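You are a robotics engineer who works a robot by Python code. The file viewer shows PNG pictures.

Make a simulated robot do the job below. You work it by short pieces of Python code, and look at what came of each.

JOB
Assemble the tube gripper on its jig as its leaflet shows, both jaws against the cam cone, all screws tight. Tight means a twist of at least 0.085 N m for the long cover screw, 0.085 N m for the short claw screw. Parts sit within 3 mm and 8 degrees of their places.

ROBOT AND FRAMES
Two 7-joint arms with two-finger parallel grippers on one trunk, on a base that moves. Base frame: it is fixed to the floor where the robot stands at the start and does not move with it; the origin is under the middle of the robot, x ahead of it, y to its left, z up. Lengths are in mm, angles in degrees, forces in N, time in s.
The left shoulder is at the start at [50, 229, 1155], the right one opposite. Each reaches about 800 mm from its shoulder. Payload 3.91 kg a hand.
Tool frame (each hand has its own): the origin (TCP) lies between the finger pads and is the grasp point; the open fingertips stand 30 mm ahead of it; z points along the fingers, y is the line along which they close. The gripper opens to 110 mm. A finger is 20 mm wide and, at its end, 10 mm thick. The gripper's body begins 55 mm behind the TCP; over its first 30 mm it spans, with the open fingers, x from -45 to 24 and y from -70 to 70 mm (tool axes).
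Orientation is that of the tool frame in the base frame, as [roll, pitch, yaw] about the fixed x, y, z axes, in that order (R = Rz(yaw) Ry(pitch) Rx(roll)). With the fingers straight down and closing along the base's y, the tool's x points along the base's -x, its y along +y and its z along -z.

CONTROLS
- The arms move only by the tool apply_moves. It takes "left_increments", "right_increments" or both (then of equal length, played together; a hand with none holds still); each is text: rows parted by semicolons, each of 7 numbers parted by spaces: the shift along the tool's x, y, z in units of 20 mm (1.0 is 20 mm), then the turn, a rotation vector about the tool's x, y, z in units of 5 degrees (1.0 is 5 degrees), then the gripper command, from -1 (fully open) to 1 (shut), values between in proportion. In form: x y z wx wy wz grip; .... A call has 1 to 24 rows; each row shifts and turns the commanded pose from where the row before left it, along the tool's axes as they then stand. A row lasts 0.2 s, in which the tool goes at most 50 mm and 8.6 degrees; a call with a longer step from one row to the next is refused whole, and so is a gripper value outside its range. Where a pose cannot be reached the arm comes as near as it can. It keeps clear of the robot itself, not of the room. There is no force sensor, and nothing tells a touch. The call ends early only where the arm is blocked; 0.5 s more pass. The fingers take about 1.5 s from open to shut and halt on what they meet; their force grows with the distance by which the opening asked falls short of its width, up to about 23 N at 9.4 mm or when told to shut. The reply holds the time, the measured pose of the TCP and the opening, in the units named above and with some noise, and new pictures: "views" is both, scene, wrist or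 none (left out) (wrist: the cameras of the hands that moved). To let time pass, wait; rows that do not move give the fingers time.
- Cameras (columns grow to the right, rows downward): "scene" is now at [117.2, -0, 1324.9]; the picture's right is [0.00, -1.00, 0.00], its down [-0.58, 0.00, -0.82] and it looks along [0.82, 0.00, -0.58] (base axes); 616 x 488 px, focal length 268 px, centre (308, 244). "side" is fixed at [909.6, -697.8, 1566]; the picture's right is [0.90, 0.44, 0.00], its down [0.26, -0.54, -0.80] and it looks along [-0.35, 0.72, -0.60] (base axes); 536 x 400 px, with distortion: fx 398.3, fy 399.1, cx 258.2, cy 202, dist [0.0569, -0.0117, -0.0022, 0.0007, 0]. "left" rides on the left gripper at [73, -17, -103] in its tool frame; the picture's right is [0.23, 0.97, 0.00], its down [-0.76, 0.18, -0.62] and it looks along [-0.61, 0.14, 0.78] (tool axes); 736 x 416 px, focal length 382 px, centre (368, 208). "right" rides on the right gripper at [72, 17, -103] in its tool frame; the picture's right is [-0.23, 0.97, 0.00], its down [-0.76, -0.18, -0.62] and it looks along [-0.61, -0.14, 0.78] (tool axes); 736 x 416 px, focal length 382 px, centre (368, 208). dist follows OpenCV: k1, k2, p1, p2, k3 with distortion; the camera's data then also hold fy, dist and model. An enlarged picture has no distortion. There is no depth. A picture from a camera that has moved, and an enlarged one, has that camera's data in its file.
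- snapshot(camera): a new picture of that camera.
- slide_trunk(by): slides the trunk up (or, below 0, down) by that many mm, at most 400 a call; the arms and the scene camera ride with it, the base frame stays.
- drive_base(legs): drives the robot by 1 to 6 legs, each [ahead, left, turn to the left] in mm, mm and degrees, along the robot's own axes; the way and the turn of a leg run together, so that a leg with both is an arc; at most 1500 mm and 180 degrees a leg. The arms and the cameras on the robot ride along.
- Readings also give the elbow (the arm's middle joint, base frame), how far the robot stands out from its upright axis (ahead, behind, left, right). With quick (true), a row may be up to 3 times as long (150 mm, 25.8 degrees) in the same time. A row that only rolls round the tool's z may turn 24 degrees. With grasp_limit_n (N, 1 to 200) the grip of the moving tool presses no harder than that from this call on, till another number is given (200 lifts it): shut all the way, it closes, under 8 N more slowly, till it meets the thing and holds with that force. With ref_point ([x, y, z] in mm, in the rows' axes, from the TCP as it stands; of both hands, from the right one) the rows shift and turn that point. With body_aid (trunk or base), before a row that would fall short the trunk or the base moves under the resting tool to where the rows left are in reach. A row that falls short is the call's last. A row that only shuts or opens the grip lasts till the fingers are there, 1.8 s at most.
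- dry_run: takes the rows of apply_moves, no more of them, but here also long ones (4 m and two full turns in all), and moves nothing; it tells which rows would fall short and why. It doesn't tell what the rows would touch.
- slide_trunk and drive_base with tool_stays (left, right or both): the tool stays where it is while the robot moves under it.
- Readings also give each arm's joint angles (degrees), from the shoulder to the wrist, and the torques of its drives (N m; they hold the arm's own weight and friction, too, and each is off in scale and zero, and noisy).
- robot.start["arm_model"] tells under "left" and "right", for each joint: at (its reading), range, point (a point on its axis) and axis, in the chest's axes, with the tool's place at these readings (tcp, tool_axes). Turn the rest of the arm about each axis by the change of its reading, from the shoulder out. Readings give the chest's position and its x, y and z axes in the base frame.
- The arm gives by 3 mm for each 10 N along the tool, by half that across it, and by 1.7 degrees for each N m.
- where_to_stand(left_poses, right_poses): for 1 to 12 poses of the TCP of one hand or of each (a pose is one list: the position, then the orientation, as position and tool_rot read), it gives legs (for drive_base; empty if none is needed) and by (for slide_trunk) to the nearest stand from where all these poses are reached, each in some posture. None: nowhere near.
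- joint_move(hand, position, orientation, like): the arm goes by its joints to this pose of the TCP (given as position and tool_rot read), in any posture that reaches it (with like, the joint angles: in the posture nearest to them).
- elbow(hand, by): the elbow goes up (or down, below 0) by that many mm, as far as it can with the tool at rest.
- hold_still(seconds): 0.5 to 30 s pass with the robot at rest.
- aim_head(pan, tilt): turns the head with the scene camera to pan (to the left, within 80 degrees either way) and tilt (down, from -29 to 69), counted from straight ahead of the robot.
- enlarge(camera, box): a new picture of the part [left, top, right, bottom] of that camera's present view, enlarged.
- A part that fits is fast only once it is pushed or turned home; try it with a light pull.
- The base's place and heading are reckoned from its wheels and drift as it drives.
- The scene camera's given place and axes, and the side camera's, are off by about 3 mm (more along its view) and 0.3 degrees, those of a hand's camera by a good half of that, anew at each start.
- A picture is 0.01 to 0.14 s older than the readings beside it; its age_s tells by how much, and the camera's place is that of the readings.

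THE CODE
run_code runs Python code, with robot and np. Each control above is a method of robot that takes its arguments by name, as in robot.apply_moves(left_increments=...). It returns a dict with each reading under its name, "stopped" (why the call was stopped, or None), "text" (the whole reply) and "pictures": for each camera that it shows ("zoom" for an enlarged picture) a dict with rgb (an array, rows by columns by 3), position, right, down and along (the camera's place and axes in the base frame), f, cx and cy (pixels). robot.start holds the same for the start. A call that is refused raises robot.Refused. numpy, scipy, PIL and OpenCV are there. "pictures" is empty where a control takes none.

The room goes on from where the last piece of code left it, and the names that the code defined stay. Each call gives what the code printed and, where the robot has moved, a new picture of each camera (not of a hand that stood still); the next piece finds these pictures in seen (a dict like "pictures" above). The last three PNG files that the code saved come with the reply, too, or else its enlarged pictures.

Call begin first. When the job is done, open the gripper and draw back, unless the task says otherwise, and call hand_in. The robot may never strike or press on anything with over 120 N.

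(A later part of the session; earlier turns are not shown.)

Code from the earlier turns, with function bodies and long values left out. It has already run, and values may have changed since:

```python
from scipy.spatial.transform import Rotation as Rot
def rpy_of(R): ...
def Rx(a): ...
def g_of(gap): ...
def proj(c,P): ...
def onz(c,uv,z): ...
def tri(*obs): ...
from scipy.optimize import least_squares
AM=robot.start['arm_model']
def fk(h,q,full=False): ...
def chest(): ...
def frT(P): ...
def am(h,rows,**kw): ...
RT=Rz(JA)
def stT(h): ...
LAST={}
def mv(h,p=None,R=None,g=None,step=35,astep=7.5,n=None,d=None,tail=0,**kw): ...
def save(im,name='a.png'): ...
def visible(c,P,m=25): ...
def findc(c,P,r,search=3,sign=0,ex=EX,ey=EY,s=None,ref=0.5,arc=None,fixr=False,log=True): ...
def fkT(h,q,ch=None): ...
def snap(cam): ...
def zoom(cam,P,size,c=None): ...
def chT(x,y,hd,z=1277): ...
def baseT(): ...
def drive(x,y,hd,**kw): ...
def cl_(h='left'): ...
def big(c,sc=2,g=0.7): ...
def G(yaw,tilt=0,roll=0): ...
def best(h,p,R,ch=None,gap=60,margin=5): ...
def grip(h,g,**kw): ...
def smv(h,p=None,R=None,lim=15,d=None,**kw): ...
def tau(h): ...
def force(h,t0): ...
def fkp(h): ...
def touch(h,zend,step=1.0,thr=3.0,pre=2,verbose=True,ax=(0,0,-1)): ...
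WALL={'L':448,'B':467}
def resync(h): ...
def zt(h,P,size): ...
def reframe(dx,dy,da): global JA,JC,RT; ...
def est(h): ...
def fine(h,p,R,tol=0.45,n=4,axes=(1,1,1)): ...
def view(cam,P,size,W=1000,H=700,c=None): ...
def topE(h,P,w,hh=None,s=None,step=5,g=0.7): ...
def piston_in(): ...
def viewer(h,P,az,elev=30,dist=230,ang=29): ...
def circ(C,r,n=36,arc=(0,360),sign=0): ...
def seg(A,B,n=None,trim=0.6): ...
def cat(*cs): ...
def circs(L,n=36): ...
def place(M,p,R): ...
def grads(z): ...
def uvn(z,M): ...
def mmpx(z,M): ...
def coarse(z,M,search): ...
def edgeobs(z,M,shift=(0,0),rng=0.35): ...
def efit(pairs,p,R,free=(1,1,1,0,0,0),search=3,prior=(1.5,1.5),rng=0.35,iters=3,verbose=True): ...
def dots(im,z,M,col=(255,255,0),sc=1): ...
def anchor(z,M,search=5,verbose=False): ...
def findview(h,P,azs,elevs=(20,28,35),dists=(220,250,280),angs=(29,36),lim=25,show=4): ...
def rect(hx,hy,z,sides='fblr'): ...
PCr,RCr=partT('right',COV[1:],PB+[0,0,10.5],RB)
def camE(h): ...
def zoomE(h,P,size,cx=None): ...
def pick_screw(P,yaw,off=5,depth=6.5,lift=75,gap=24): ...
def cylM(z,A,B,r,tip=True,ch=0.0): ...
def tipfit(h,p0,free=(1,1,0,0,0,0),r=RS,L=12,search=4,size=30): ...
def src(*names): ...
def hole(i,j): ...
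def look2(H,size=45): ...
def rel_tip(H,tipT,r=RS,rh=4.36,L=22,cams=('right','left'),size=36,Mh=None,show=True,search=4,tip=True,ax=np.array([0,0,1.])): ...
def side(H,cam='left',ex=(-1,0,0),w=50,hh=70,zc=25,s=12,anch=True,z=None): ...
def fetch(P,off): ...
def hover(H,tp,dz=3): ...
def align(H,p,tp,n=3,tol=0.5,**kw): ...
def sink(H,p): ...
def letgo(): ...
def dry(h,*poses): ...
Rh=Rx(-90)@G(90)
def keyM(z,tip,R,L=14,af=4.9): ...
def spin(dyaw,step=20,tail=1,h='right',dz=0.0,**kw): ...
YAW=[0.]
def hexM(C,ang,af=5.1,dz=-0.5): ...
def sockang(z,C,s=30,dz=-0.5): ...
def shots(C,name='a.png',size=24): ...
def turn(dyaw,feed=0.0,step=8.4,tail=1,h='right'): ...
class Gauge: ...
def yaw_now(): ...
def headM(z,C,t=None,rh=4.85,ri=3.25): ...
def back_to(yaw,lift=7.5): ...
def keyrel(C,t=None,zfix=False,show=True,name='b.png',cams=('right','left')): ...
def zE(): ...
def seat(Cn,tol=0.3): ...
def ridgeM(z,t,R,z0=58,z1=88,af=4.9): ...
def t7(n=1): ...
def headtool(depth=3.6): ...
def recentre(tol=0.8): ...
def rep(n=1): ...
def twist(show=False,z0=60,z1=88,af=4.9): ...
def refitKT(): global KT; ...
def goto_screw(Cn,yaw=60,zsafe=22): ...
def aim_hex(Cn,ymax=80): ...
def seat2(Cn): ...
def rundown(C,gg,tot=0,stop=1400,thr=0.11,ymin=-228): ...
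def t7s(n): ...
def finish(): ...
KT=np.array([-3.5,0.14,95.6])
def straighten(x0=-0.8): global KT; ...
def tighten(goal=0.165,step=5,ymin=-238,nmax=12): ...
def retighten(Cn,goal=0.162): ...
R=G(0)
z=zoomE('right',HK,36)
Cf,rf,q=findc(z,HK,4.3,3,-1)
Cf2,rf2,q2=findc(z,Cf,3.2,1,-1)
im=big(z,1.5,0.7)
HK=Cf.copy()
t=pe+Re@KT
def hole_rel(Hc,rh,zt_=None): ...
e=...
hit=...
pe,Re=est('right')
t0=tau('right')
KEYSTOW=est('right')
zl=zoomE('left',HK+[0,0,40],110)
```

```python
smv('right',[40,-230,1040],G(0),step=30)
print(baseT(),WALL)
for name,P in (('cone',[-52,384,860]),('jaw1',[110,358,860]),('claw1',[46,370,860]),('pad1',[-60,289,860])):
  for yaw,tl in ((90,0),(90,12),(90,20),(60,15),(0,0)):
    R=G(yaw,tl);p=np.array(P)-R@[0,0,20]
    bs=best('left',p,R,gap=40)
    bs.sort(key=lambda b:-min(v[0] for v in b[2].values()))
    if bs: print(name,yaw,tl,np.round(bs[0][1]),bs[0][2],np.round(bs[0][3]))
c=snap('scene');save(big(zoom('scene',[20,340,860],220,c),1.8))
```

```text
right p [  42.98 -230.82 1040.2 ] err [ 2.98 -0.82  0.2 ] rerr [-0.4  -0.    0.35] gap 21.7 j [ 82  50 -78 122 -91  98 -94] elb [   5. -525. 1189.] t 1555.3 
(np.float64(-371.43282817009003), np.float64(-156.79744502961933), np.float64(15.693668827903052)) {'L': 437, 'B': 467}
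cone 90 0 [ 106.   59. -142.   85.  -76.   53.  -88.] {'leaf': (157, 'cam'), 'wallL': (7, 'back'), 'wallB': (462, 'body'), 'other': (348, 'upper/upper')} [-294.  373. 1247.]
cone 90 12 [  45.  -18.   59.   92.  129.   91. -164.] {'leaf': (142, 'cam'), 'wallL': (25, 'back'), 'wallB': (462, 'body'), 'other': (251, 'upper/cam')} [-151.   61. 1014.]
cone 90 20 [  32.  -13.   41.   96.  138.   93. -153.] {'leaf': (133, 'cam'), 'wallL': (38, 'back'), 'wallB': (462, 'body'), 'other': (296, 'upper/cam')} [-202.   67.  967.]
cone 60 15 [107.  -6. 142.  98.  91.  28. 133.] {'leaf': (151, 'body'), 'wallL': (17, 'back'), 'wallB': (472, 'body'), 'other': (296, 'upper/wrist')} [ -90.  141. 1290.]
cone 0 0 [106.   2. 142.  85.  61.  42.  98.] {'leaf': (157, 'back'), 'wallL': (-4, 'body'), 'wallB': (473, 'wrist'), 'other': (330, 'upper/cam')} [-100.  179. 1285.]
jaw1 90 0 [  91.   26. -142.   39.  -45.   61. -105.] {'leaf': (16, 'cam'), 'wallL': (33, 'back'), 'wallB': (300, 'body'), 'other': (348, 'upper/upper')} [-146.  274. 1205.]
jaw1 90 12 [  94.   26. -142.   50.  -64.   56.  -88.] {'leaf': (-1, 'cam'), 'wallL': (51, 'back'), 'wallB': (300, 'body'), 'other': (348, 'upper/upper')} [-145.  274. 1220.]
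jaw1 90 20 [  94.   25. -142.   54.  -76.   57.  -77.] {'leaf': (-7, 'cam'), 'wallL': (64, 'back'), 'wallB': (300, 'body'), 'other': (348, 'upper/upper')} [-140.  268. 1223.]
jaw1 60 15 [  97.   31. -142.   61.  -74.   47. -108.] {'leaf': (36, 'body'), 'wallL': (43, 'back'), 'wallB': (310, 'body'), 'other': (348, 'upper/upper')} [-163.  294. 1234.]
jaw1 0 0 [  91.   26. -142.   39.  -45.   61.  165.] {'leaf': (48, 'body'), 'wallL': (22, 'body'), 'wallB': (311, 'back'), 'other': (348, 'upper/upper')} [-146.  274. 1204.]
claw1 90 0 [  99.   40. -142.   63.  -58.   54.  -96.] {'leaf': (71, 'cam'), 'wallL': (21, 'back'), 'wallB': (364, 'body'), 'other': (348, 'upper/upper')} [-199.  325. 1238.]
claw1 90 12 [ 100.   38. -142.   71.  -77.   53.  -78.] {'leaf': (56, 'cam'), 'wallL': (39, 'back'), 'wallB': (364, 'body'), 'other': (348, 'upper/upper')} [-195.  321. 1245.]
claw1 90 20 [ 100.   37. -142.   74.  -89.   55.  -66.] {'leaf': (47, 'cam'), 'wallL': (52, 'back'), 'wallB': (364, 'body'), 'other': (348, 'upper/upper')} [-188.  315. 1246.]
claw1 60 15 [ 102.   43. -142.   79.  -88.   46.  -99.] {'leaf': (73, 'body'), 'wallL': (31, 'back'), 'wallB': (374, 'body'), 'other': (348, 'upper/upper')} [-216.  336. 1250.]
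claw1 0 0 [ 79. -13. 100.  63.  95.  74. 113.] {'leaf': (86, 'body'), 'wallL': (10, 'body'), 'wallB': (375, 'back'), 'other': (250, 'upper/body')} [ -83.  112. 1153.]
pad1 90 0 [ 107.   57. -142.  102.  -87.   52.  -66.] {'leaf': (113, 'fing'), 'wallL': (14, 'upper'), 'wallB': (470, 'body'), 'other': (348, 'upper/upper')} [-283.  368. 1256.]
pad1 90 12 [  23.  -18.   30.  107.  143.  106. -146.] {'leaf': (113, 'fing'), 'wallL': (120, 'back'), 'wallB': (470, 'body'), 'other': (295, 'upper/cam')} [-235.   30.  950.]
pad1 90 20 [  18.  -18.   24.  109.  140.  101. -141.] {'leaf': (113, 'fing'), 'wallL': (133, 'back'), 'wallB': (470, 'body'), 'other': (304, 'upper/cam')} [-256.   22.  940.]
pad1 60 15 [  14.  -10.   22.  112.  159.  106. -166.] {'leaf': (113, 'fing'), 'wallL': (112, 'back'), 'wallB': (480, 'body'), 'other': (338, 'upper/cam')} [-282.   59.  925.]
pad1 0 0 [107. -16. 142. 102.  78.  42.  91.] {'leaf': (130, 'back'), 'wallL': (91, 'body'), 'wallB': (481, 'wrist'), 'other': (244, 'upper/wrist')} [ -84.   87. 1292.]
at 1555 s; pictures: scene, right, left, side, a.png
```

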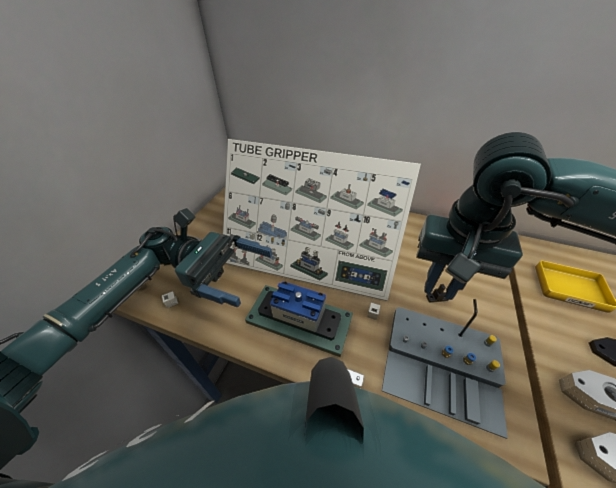

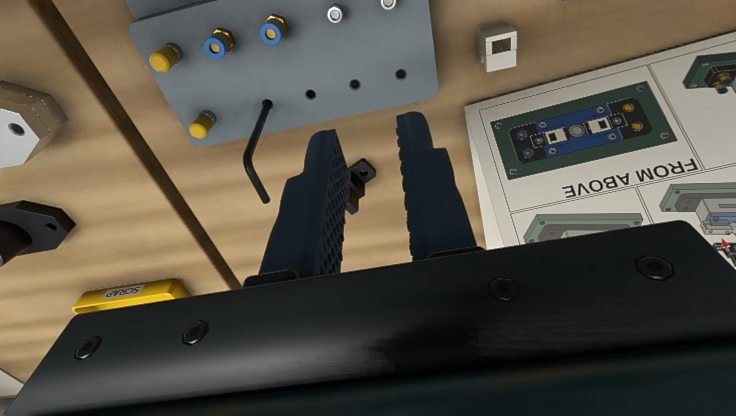

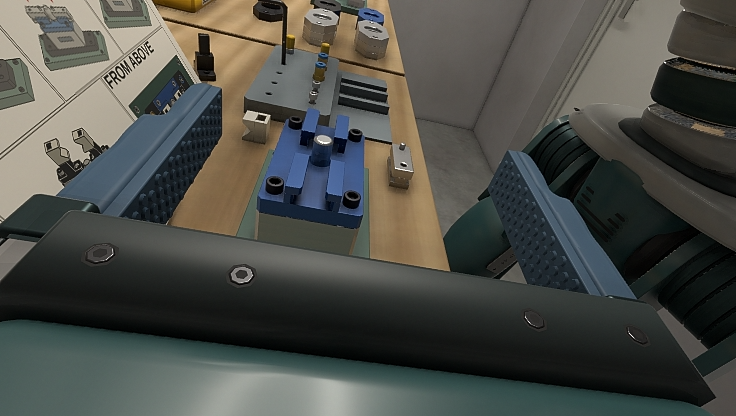

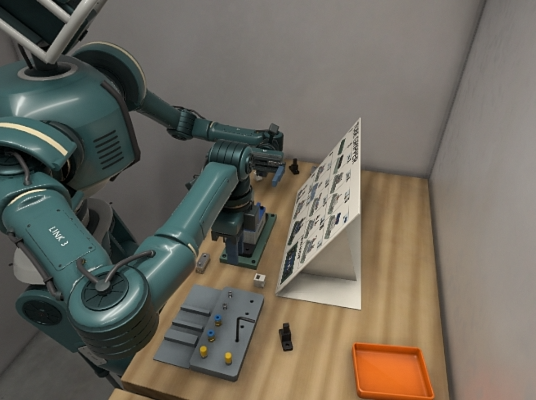

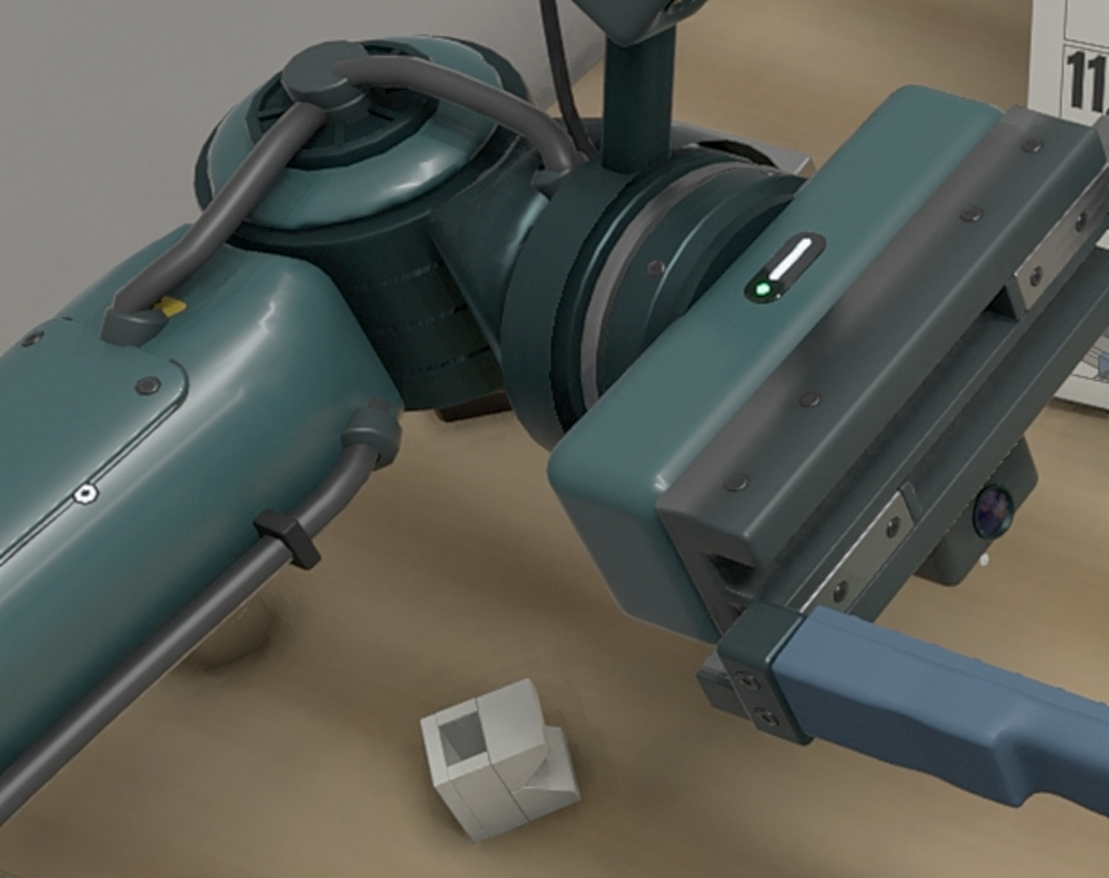

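```python
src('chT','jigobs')
def ik3(h,p,R,q3,ch=None,q0=None):
    cp,cR=ch if ch is not None else chest()
    pl=cR.T@(frT(p)-cp);Rl=cR.T@RT@R;rg=np.array(AM[h]['range']);lo=rg[:,0]+2;hi=rg[:,1]-2
    def f(q):
        a,b=fk(h,q);return np.r_[a-pl,np.degrees(Rot.from_matrix(Rl.T@b).as_rotvec())*3,0.3*(q[2]-q3)]
    bst=None
    for q7 in (-90,0,90):
        s=least_squares(f,np.clip(np.array([95,35,q3,70,-80,65,q7.__float__()]),lo+.1,hi-.1),bounds=(lo,hi),max_nfev=50)
        if bst is None or s.cost<bst.cost: bst=s
        if s.cost<0.1: break
    return bst.x,float(np.linalg.norm(bst.fun[:6]))
T4=(('cone',[-52,384,860],90,20),('jaw1',[110,358,860],45,10),('claw1',[46,370,860],70,15),('pad1',[-60,289,860],90,0))
for bx,by,hd in ((-371,-157,15.7),(-371,-230,15.7),(-371,-290,15.7),(-340,-230,0),(-340,-290,0),(-340,-250,15),(-400,-200,30)):
    ch=chT(bx,by,hd);o=''
    for name,P,yaw,tl in T4:
        R=G(yaw,tl);p=np.array(P)-R@[0,0,20]
        for q3 in (-100,-130):
            q,e=ik3('left',p,R,q3,ch);pts=fkT('left',q,ch)[2];o+=' %s%d: e%.0f elb%.0f q4 %.0f;'%(name,q3,e,437-55-pts[3][1],q[3])
    print(bx,by,hd,o)
```

```text
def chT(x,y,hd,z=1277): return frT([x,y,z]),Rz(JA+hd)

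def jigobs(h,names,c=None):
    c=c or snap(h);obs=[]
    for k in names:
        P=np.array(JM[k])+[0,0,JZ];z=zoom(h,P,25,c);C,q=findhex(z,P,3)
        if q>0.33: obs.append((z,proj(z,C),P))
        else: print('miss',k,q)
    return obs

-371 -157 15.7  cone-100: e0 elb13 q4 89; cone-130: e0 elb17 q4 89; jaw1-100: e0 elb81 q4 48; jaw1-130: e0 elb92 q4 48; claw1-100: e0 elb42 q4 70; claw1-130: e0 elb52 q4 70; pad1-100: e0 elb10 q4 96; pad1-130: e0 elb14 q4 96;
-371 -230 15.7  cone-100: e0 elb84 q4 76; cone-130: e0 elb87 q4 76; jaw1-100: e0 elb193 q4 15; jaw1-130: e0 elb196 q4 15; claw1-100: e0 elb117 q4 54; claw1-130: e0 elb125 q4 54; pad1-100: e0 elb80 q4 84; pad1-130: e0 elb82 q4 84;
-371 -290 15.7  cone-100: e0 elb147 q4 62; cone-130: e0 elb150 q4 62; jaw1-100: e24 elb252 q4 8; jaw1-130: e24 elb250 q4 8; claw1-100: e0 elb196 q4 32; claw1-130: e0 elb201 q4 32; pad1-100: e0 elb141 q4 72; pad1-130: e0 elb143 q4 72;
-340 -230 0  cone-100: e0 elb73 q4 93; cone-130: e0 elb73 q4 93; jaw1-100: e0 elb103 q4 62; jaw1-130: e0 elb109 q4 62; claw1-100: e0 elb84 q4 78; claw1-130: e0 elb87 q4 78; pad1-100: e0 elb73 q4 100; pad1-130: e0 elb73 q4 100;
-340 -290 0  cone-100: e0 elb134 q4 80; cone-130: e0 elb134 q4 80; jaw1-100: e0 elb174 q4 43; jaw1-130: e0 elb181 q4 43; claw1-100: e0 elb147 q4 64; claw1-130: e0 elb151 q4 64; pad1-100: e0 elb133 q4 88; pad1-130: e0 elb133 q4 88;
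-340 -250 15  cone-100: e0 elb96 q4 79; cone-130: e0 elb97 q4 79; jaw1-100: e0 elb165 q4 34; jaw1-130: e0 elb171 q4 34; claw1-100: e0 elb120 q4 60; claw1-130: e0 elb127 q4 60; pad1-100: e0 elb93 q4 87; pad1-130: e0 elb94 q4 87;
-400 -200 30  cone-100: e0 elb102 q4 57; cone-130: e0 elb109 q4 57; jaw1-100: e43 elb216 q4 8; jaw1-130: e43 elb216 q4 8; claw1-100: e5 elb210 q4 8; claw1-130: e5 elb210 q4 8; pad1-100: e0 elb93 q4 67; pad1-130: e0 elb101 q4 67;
at 1555 s; pictures: none, as the robot has not moved
```

```python
resync('left');smv('left',[-30,105,1060],Rh,g=g_of(40),step=25)
drive(-352,-250,5)
for h in ('left','right'): stT(h);cl_(h)
```

```text
left p [ -28.62  105.33 1058.2 ] err [ 1.38  0.33 -1.8 ] rerr [-0.09 -0.05 -0.15] gap 40.1 j [ 28  45 -28  94 -39  84 -81] elb [-327.  315. 1027.] t 1556.4 
base [-351.7 -250.1    5. ] took 2.4  
left p [  32.92  -55.65 1058.5 ] err [0. 0. 0.] rerr [0. 0. 0.] gap 40.3 j [ 28  45 -28  94 -39  84 -81] elb [-222.  205. 1024.] t 1558.8 
{'leaf': (74, 'wrist'), 'wallL': (177, 'upper'), 'wallB': (352, 'wrist'), 'other': (251, 'fing/body')}
right p [  42.14 -400.7  1040.2 ] err [0. 0. 0.] rerr [0. 0. 0.] gap 21.7 j [ 82  50 -78 122 -91  98 -94] elb [ -50. -682. 1192.] t 1558.8 
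{'leaf': (243, 'body'), 'wallL': (777, 'body'), 'wallB': (375, 'back'), 'other': (251, 'body/fing')}
at 1559 s; pictures: scene, right, left, side
```

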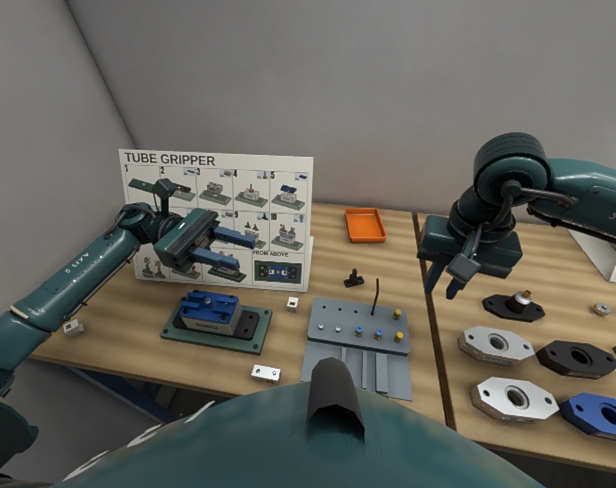

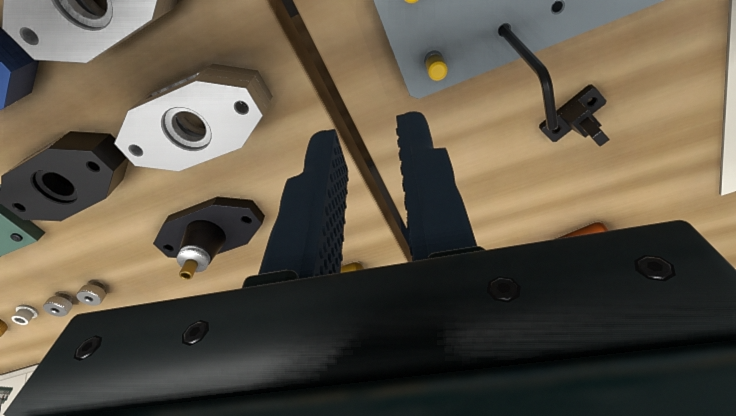

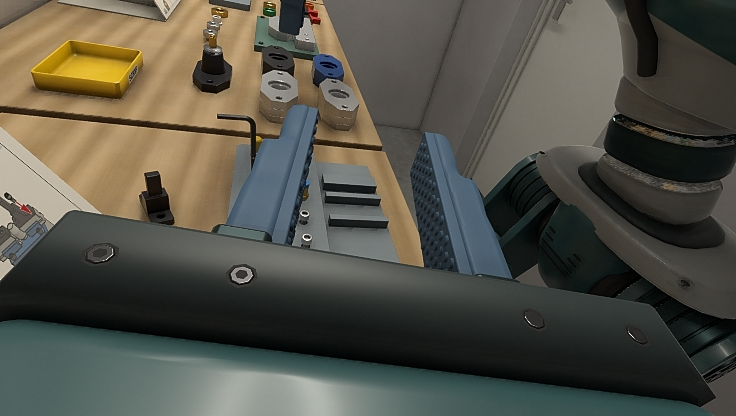

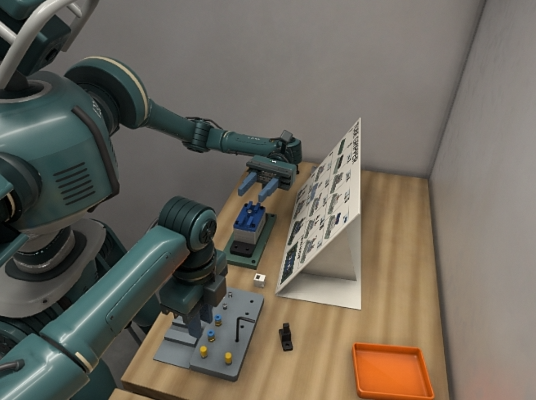

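```python
smv('left',[0,-70,1050],Rx(-45)@G(90),step=25,astep=6)
smv('left',[0,-30,1025],G(90),g=g_of(90),step=25,astep=6)
def jigfit(h,heads=((-1,-1),(1,-1),(-1,1),(1,1)),show=True,search=5):
    cx=camE(h);prs=[]
    for ij in heads:
        Cn=hole(*ij)+[0,0,5.6]
        if not visible(cx[0],Cn,10): continue
        z=zoomE(h,Cn,36,cx);M=headM(z,Cn);prs.append((z,(M[0]-PCr,M[1])))
    p,R=efit(prs,PCr,np.eye(3),free=(1,1,1,0,0,1),search=search,prior=(3,1.5))
    if show:
        ims=[]
        for z,M in prs:
            im=big(z,1,0.55);Mw=place(M,p,R);dots(im,z,Mw);u=int(np.clip(proj(z,Mw[0].mean(0))[0],150,586));ims.append(im[:,u-150:u+150])
        save(np.hstack(ims))
    return p-PCr,rpy_of(R)[2]
print(jigfit('left'))
```

```text
left p [  -0.5   -70.28 1050.3 ] err [-0.5  -0.28  0.3 ] rerr [ 0.    0.   -0.05] gap 40.3 j [ 42  59 -39 122 -75  75 -45] elb [-220.  254. 1100.] t 1560.9 
left p [   0.15  -29.98 1025.9 ] err [0.15 0.02 0.9 ] rerr [ 0.    0.1  -0.05] gap 90.4 j [ 67  50 -64 124 -98 105 -25] elb [-143.  223. 1142.] t 1562.9 
efit [ -1.42   1.29 929.83] [ 0.    0.   -0.79] q 0.81
(array([-1.13,  1.74, -0.7 ]), np.float64(-0.7862925484091773))
at 1563 s; pictures: scene, left, side, a.png
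```

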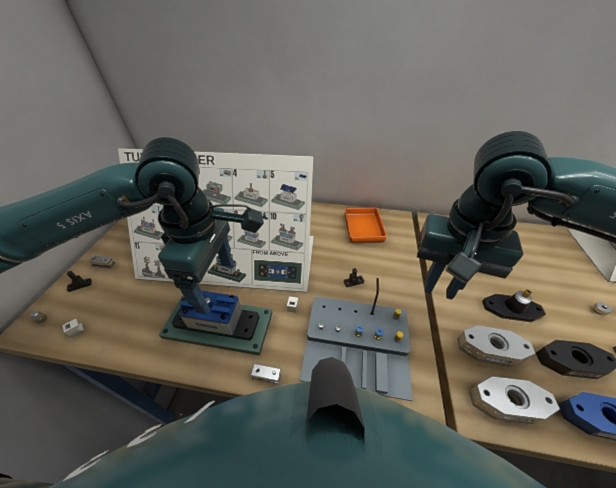

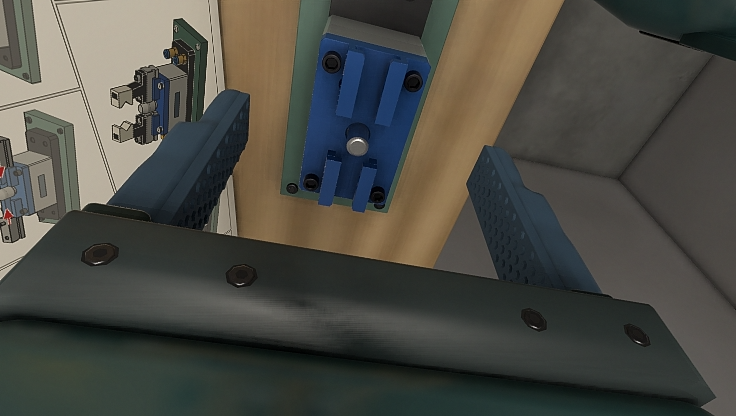

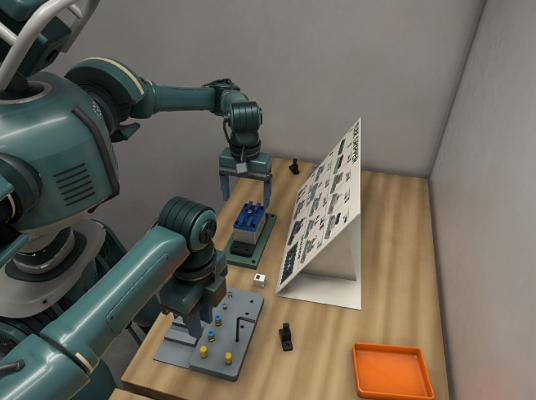

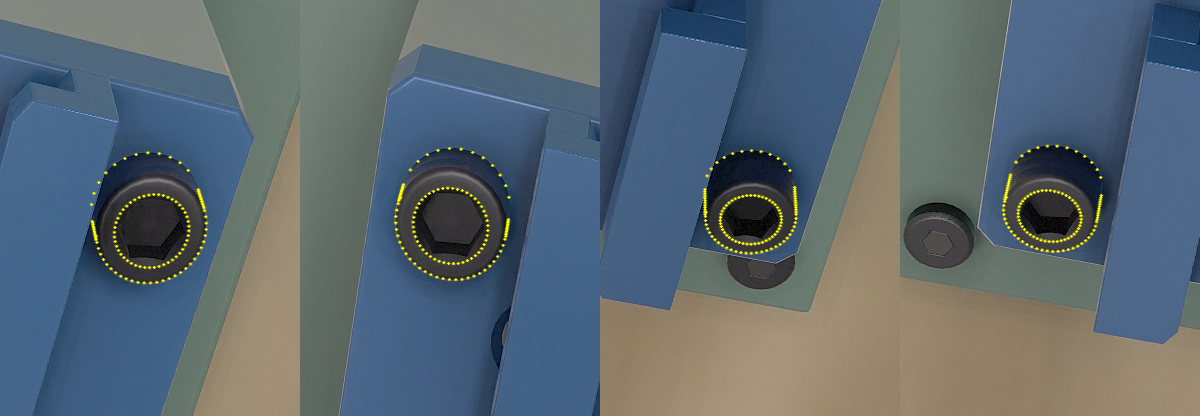

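```python
reframe(-1.0,1.7,0)
R=G(90,20)
smv('left',[-40,150,1020],G(90,10),g=g_of(50),step=28)
smv('left',[-52,290,970],R,step=25)
smv('left',[-52,345,935],R,step=18)
im,z=topE('left',[-52,384,850],80,70,s=10,step=10)
save(im);save(view('left',[-52,384,862],50)['rgb'],'b.png')
```

```text
left p [ -40.88  150.71 1020.2 ] err [-0.88  0.71  0.2 ] rerr [-0.3   0.2  -0.22] gap 49.9 j [  64   82  -64  126 -100   98  -52] elb [-288.  288. 1196.] t 1564.6 
left p [-51.8  290.67 971.4 ] err [0.2  0.67 1.4 ] rerr [ 0.    0.19 -0.08] gap 49.9 j [  56   92  -69  113 -113   84  -70] elb [-335.  291. 1218.] t 1566.4 
left p [-52.12 345.2  936.2 ] err [-0.12  0.2   1.2 ] rerr [ 0.    0.19 -0.08] gap 49.9 j [  52   92  -71  102 -114   74  -78] elb [-336.  289. 1213.] t 1568.1
at 1568 s; pictures: scene, left, side, a.png, b.png
```

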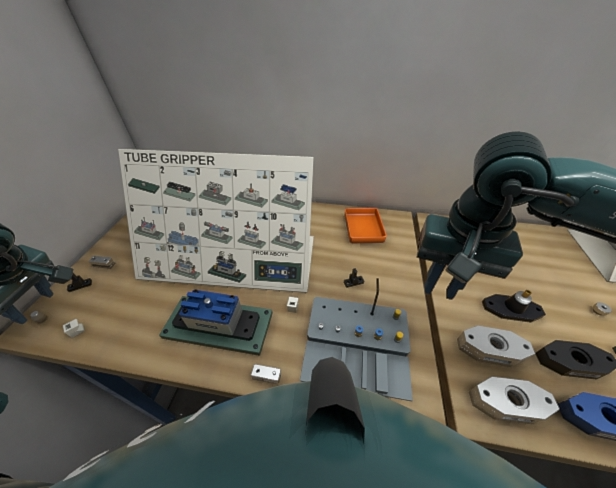

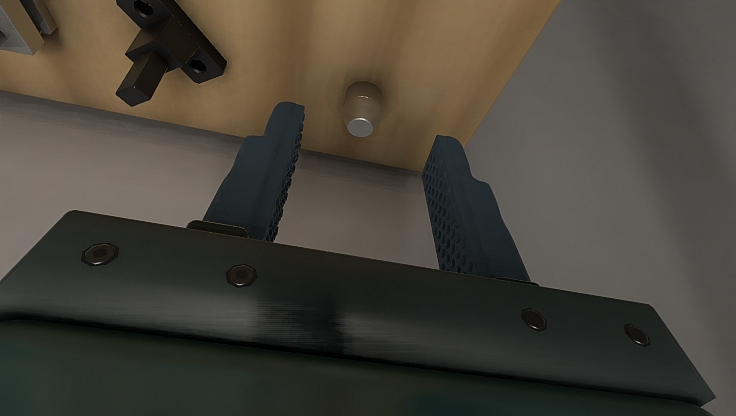

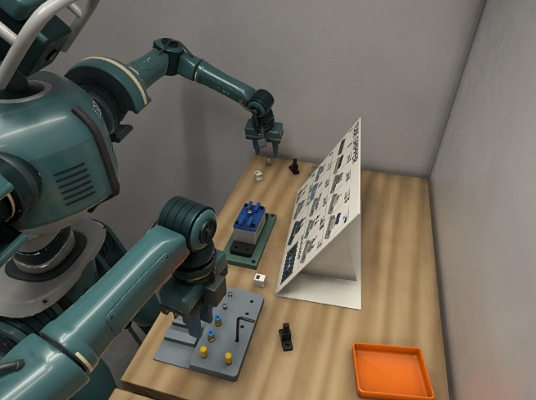

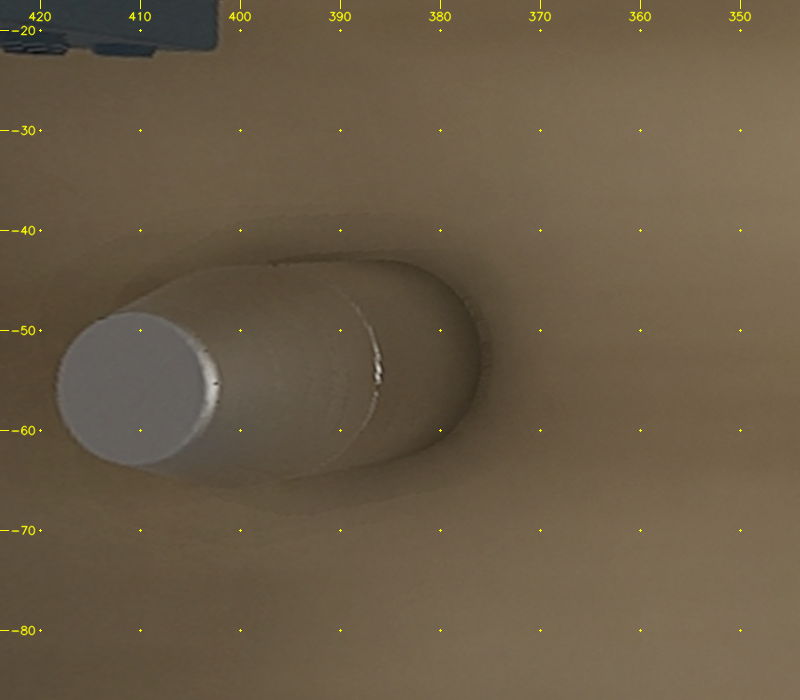

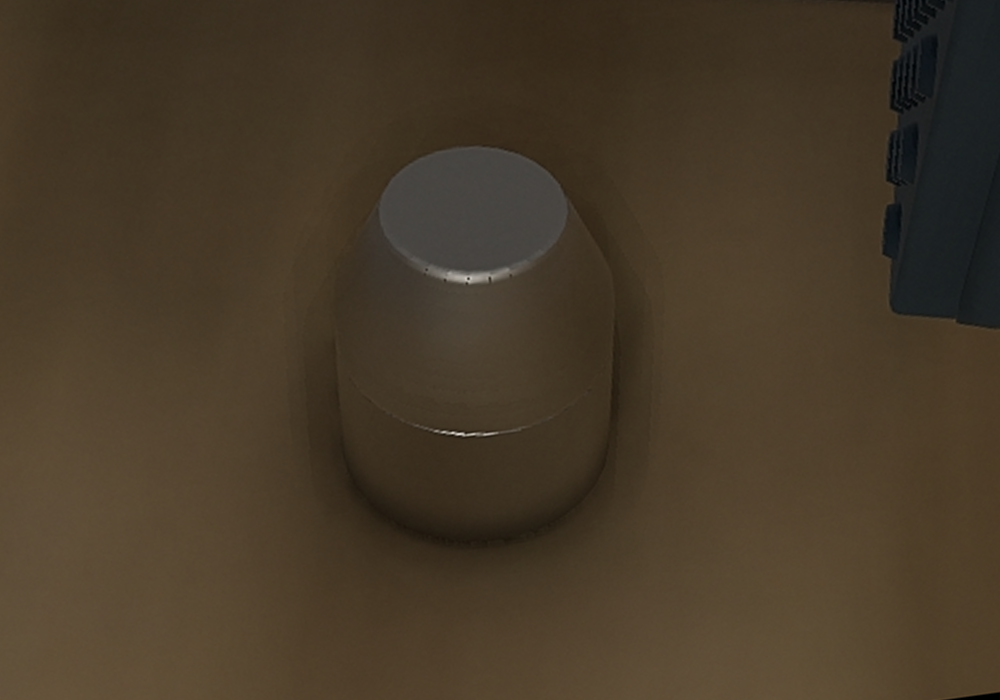

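```python
c,x=camE('left')
for uv in ((100,104),(330,156),(415,170)): print(onz(c,uv,850))
def coneM(z,C,r=10,h1=11,h2=23.3,r2=6.5):
    v=z['position']-C;az=np.degrees(np.arctan2(v[1],v[0]))
    return cat(circ(C+[0,0,h2],r2,36,arc=(az+50,az+310)),circ(C+[0,0,h1],r,20,arc=(az-45,az+45)),cylM(z,C+[0,0,h1],C+[0,0,0.5],r,tip=True))
z1=zoomE('left',[-53,386,862],40);uv1=findc(z1,np.array([-53,385.8,873.3]),6.5,4,0)
print(uv1)
smv('left',[-53,374,905],G(90,14),g=g_of(40),step=12)
z2=zoomE('left',[-53,386,862],40);uv2=findc(z2,np.array([-53,385.8,873.3]),6.5,4,0);print(uv2)
print(tri((z1,proj(z1,uv1[0])),(z2,proj(z2,uv2[0]))))
CC=np.array([-53,385.8,850.]);M=coneM(z2,CC);p,_=efit([(z2,(M[0]-CC,M[1]))],CC,np.eye(3),free=(1,1,0,0,0,0),search=3)
im=big(z2,1.5,0.5);dots(im,z2,(M[0]-CC+p,M[1]),sc=1.5);save(im)
```

```text
[ 97.52 436.01 850.  ]
[-41.7  441.95 850.  ]
[-99.33 438.96 850.  ]
(array([-53.02, 386.15, 873.3 ]), np.float64(6.532461628808768), 0.7777777777777778)
left p [-53.01 374.6  904.5 ] err [-0.01  0.6  -0.5 ] rerr [ 0.   -0.19 -0.  ] gap 39.9 j [  50   90  -73   91 -106   67  -87] elb [-326.  290. 1207.] t 1569.4 
    {'leaf': (152, 'body'), 'wallL': (34, 'back'), 'wallB': (464, 'body'), 'other': (348, 'upper/upper')}
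(array([-52.8 , 386.25, 873.3 ]), np.float64(6.502277177253519), 0.7333333333333333)
(array([-53.07, 387.44, 872.05]), [0.1, 0.1])
efit [-52.81 386.29 850.  ] [0. 0. 0.] q 0.81
at 1569 s; pictures: scene, left, side, a.png
```

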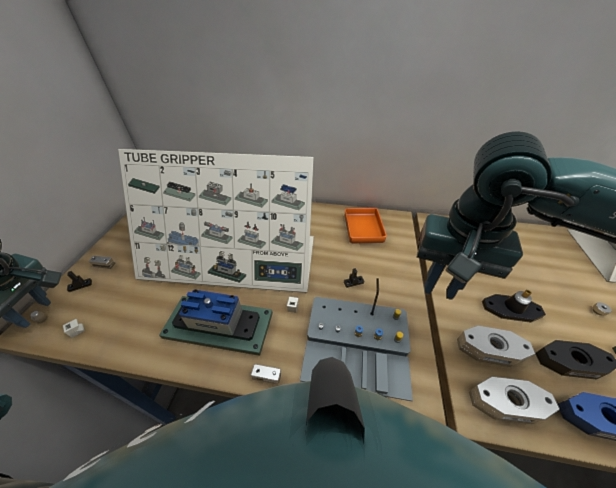

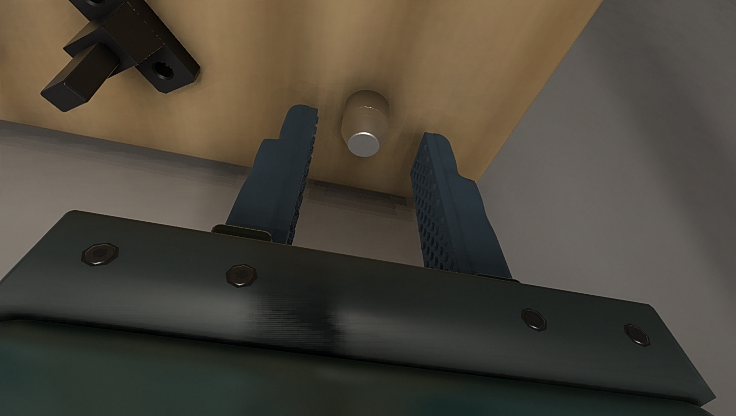

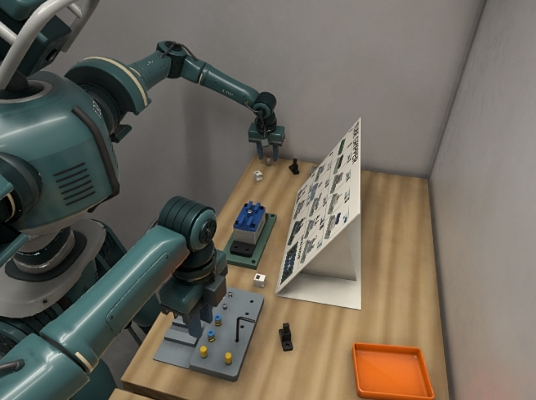

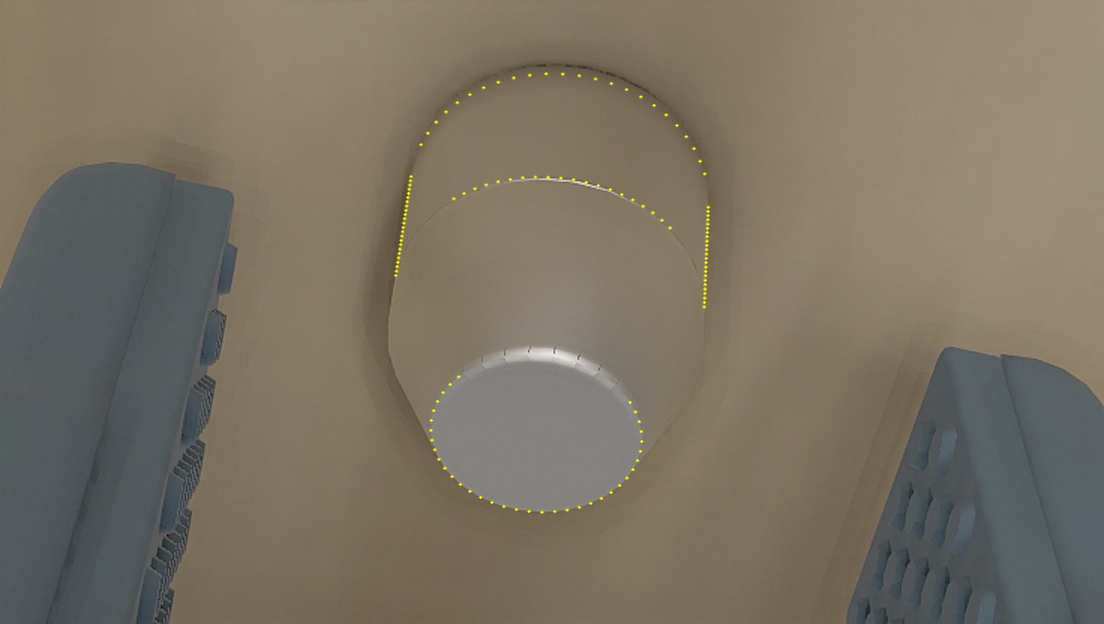

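```python
CC=p.copy();R=G(90,14);pg=CC+[0,2,5]-R@[0,0,30]
smv('left',pg+[0,-2,9],R,step=8);fine('left',pg+[0,-2,9],R,tol=0.6,n=2)
mv('left',d=pg-est('left')[0],step=4,tail=1);print(est('left')[0]-pg)
grip('left',1,grasp_limit_n=18)
pe,Re=est('left');z=zoomE('left',CC+[0,0,12],40);M=coneM(z,CC);p,_=efit([(z,(M[0]-CC,M[1]))],CC,np.eye(3),free=(1,1,0,0,0,0),search=2)
cone_p=(p-pe)@Re;cone_R=Re.T;print(cone_p)
mv('left',d=[0,-3,15],step=6);smv('left',d=[0,-40,70],step=20)
z=zt('left',cone_p+cone_R@[0,0,12],40);im=big(z,1.5,0.5)
dots(im,z,place(cat(circ([0,0,23.3],6.5),circ([0,0,0],10)),cone_p,cone_R),sc=1.5);save(im)
```

```text
left p [-52.83 380.14 892.7 ] err [-0.03  1.11 -0.41] rerr [ 0.1  -0.19 -0.  ] gap 39.9 j [  49   89  -73   89 -106   65  -88] elb [-327.  291. 1202.] t 1570.1 
    {'leaf': (149, 'cam'), 'wallL': (28, 'back'), 'wallB': (464, 'body'), 'other': (348, 'upper/upper')}
fine left err [ 0.02 -0.16 -0.12] [-0.43  0.24  0.01]
[0.64 0.25 0.06]
gap 19.2 
efit [-52.52 386.47 850.  ] [0. 0. 0.] q 0.62
[ 2.96  0.08 34.88]
left p [-53.12 337.66 968.6 ] err [-0.84 -0.18 -0.02] rerr [-0.16  0.27  0.15] gap 19.2 j [  53   94  -66  102 -104   78  -84] elb [-341.  289. 1222.] t 1576.5
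at 1576 s; pictures: scene, left, side, a.png
```

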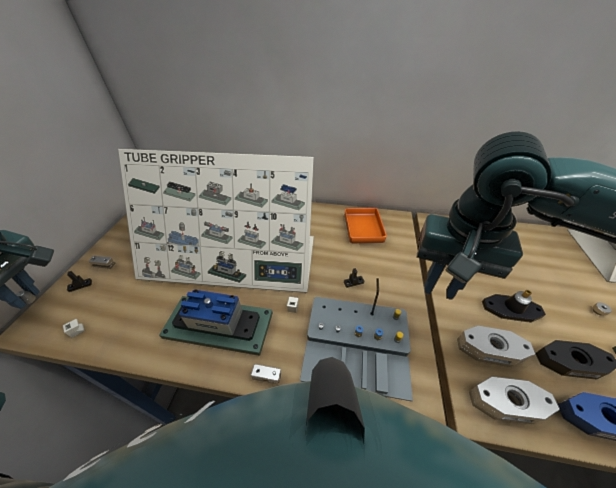

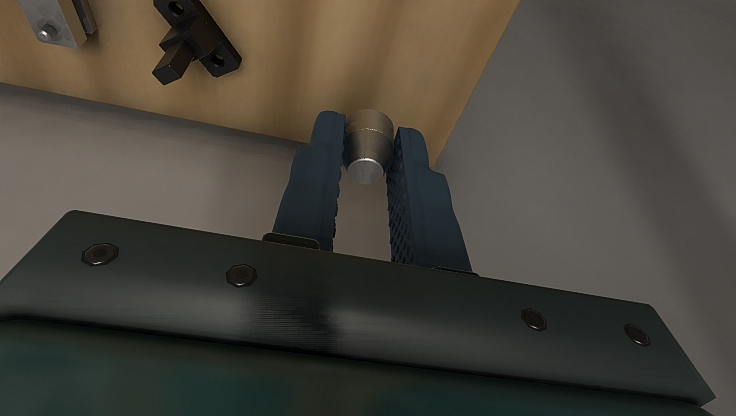

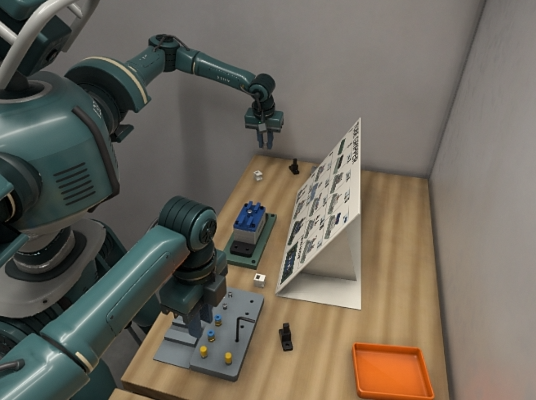

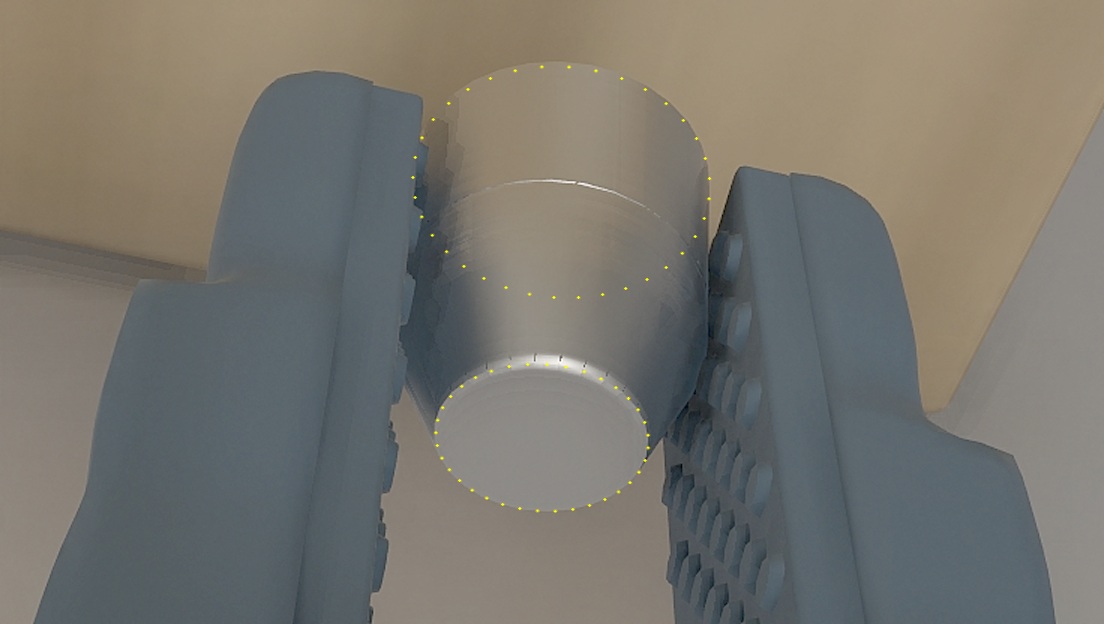

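```python
ROD=np.array([PCr[0],PCr[1],944.3])
Rc=G(90,14);pg=ROD+[0,0,30]-Rc@cone_p
smv('left',[-40,170,1030],Rc,step=28)
smv('left',pg,Rc,step=25)
resync('right')
pv,Rv=findview('right',[0,0,945],[30,45,60,15],elevs=(20,28),dists=(220,250,280),angs=(29,36))
print(pv,rpy_of(Rv))
```

```text
left p [ -39.75  171.18 1031.7 ] err [0.25 1.18 1.7 ] rerr [-0.3   0.1  -0.03] gap 19.2 j [  59   82  -57  125 -103  103  -55] elb [-292.  291. 1196.] t 1578.3 
left p [   0.2    -7.12 1011.  ] err [ 0.4  -1.11  2.14] rerr [-0.3   0.19  0.1 ] gap 19.2 j [  79   49  -81  124 -101  107  -22] elb [-125.  218. 1177.] t 1580.4 
((30, 20, 250, 29), 51, array([  82.,  -14., -100.,  116., -140.,   97.,  -76.]))
((30, 20, 250, 36), 48, array([  80.,  -13.,  -99.,  114., -135.,   95.,  -78.]))
((30, 20, 280, 29), 72, array([  83.,  -15., -100.,  121., -138.,  102.,  -71.]))
((30, 20, 280, 36), 74, array([  81.,  -14.,  -98.,  119., -133.,   99.,  -74.]))
[ -88.52  -70.85 1000.01] [-180.   41. -150.]
at 1580 s; pictures: scene, left, side
```

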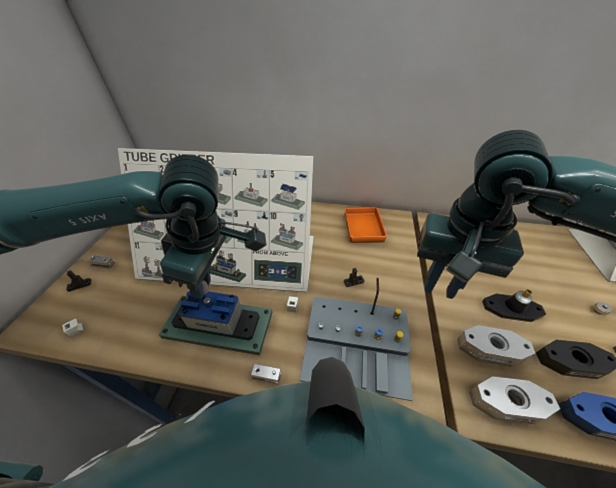

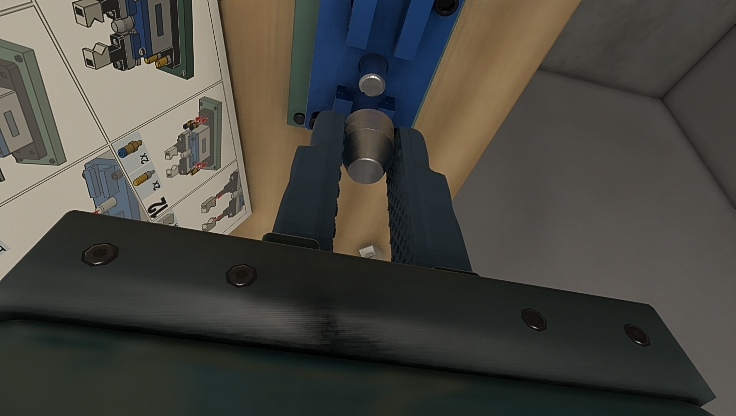

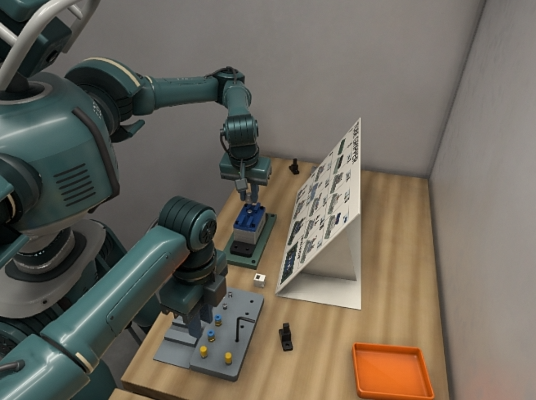

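```python
pv,Rv=viewer('right',[0,0,945],42,20,250,29);print(pv)
r=dry('right',([-50,-250,1050],G(20,20)),(pv,Rv))
smv('right',[-50,-250,1050],G(20,20),g=g_of(90),step=30)
smv('right',pv,Rv,step=22)
save(view('right',[0,0,955],70)['rgb'])
```

```text
[ -71.86  -87.71 1000.01]
every row is in reach
right p [ -50.79 -249.62 1049.9 ] err [-0.79  0.38 -0.1 ] rerr [-0.11 -0.25  0.08] gap 89.4 j [  86   20  -83  136 -109  100  -82] elb [  25. -540. 1194.] t 1582.0 
right p [ -73.04  -87.4  1001.8 ] err [-1.19  0.31  1.79] rerr [-0.16 -0.28  0.09] gap 89.4 j [  84   -4 -101  122 -142   86  -86] elb [  21. -403. 1179.] t 1584.0
at 1584 s; pictures: scene, right, side, a.png
```

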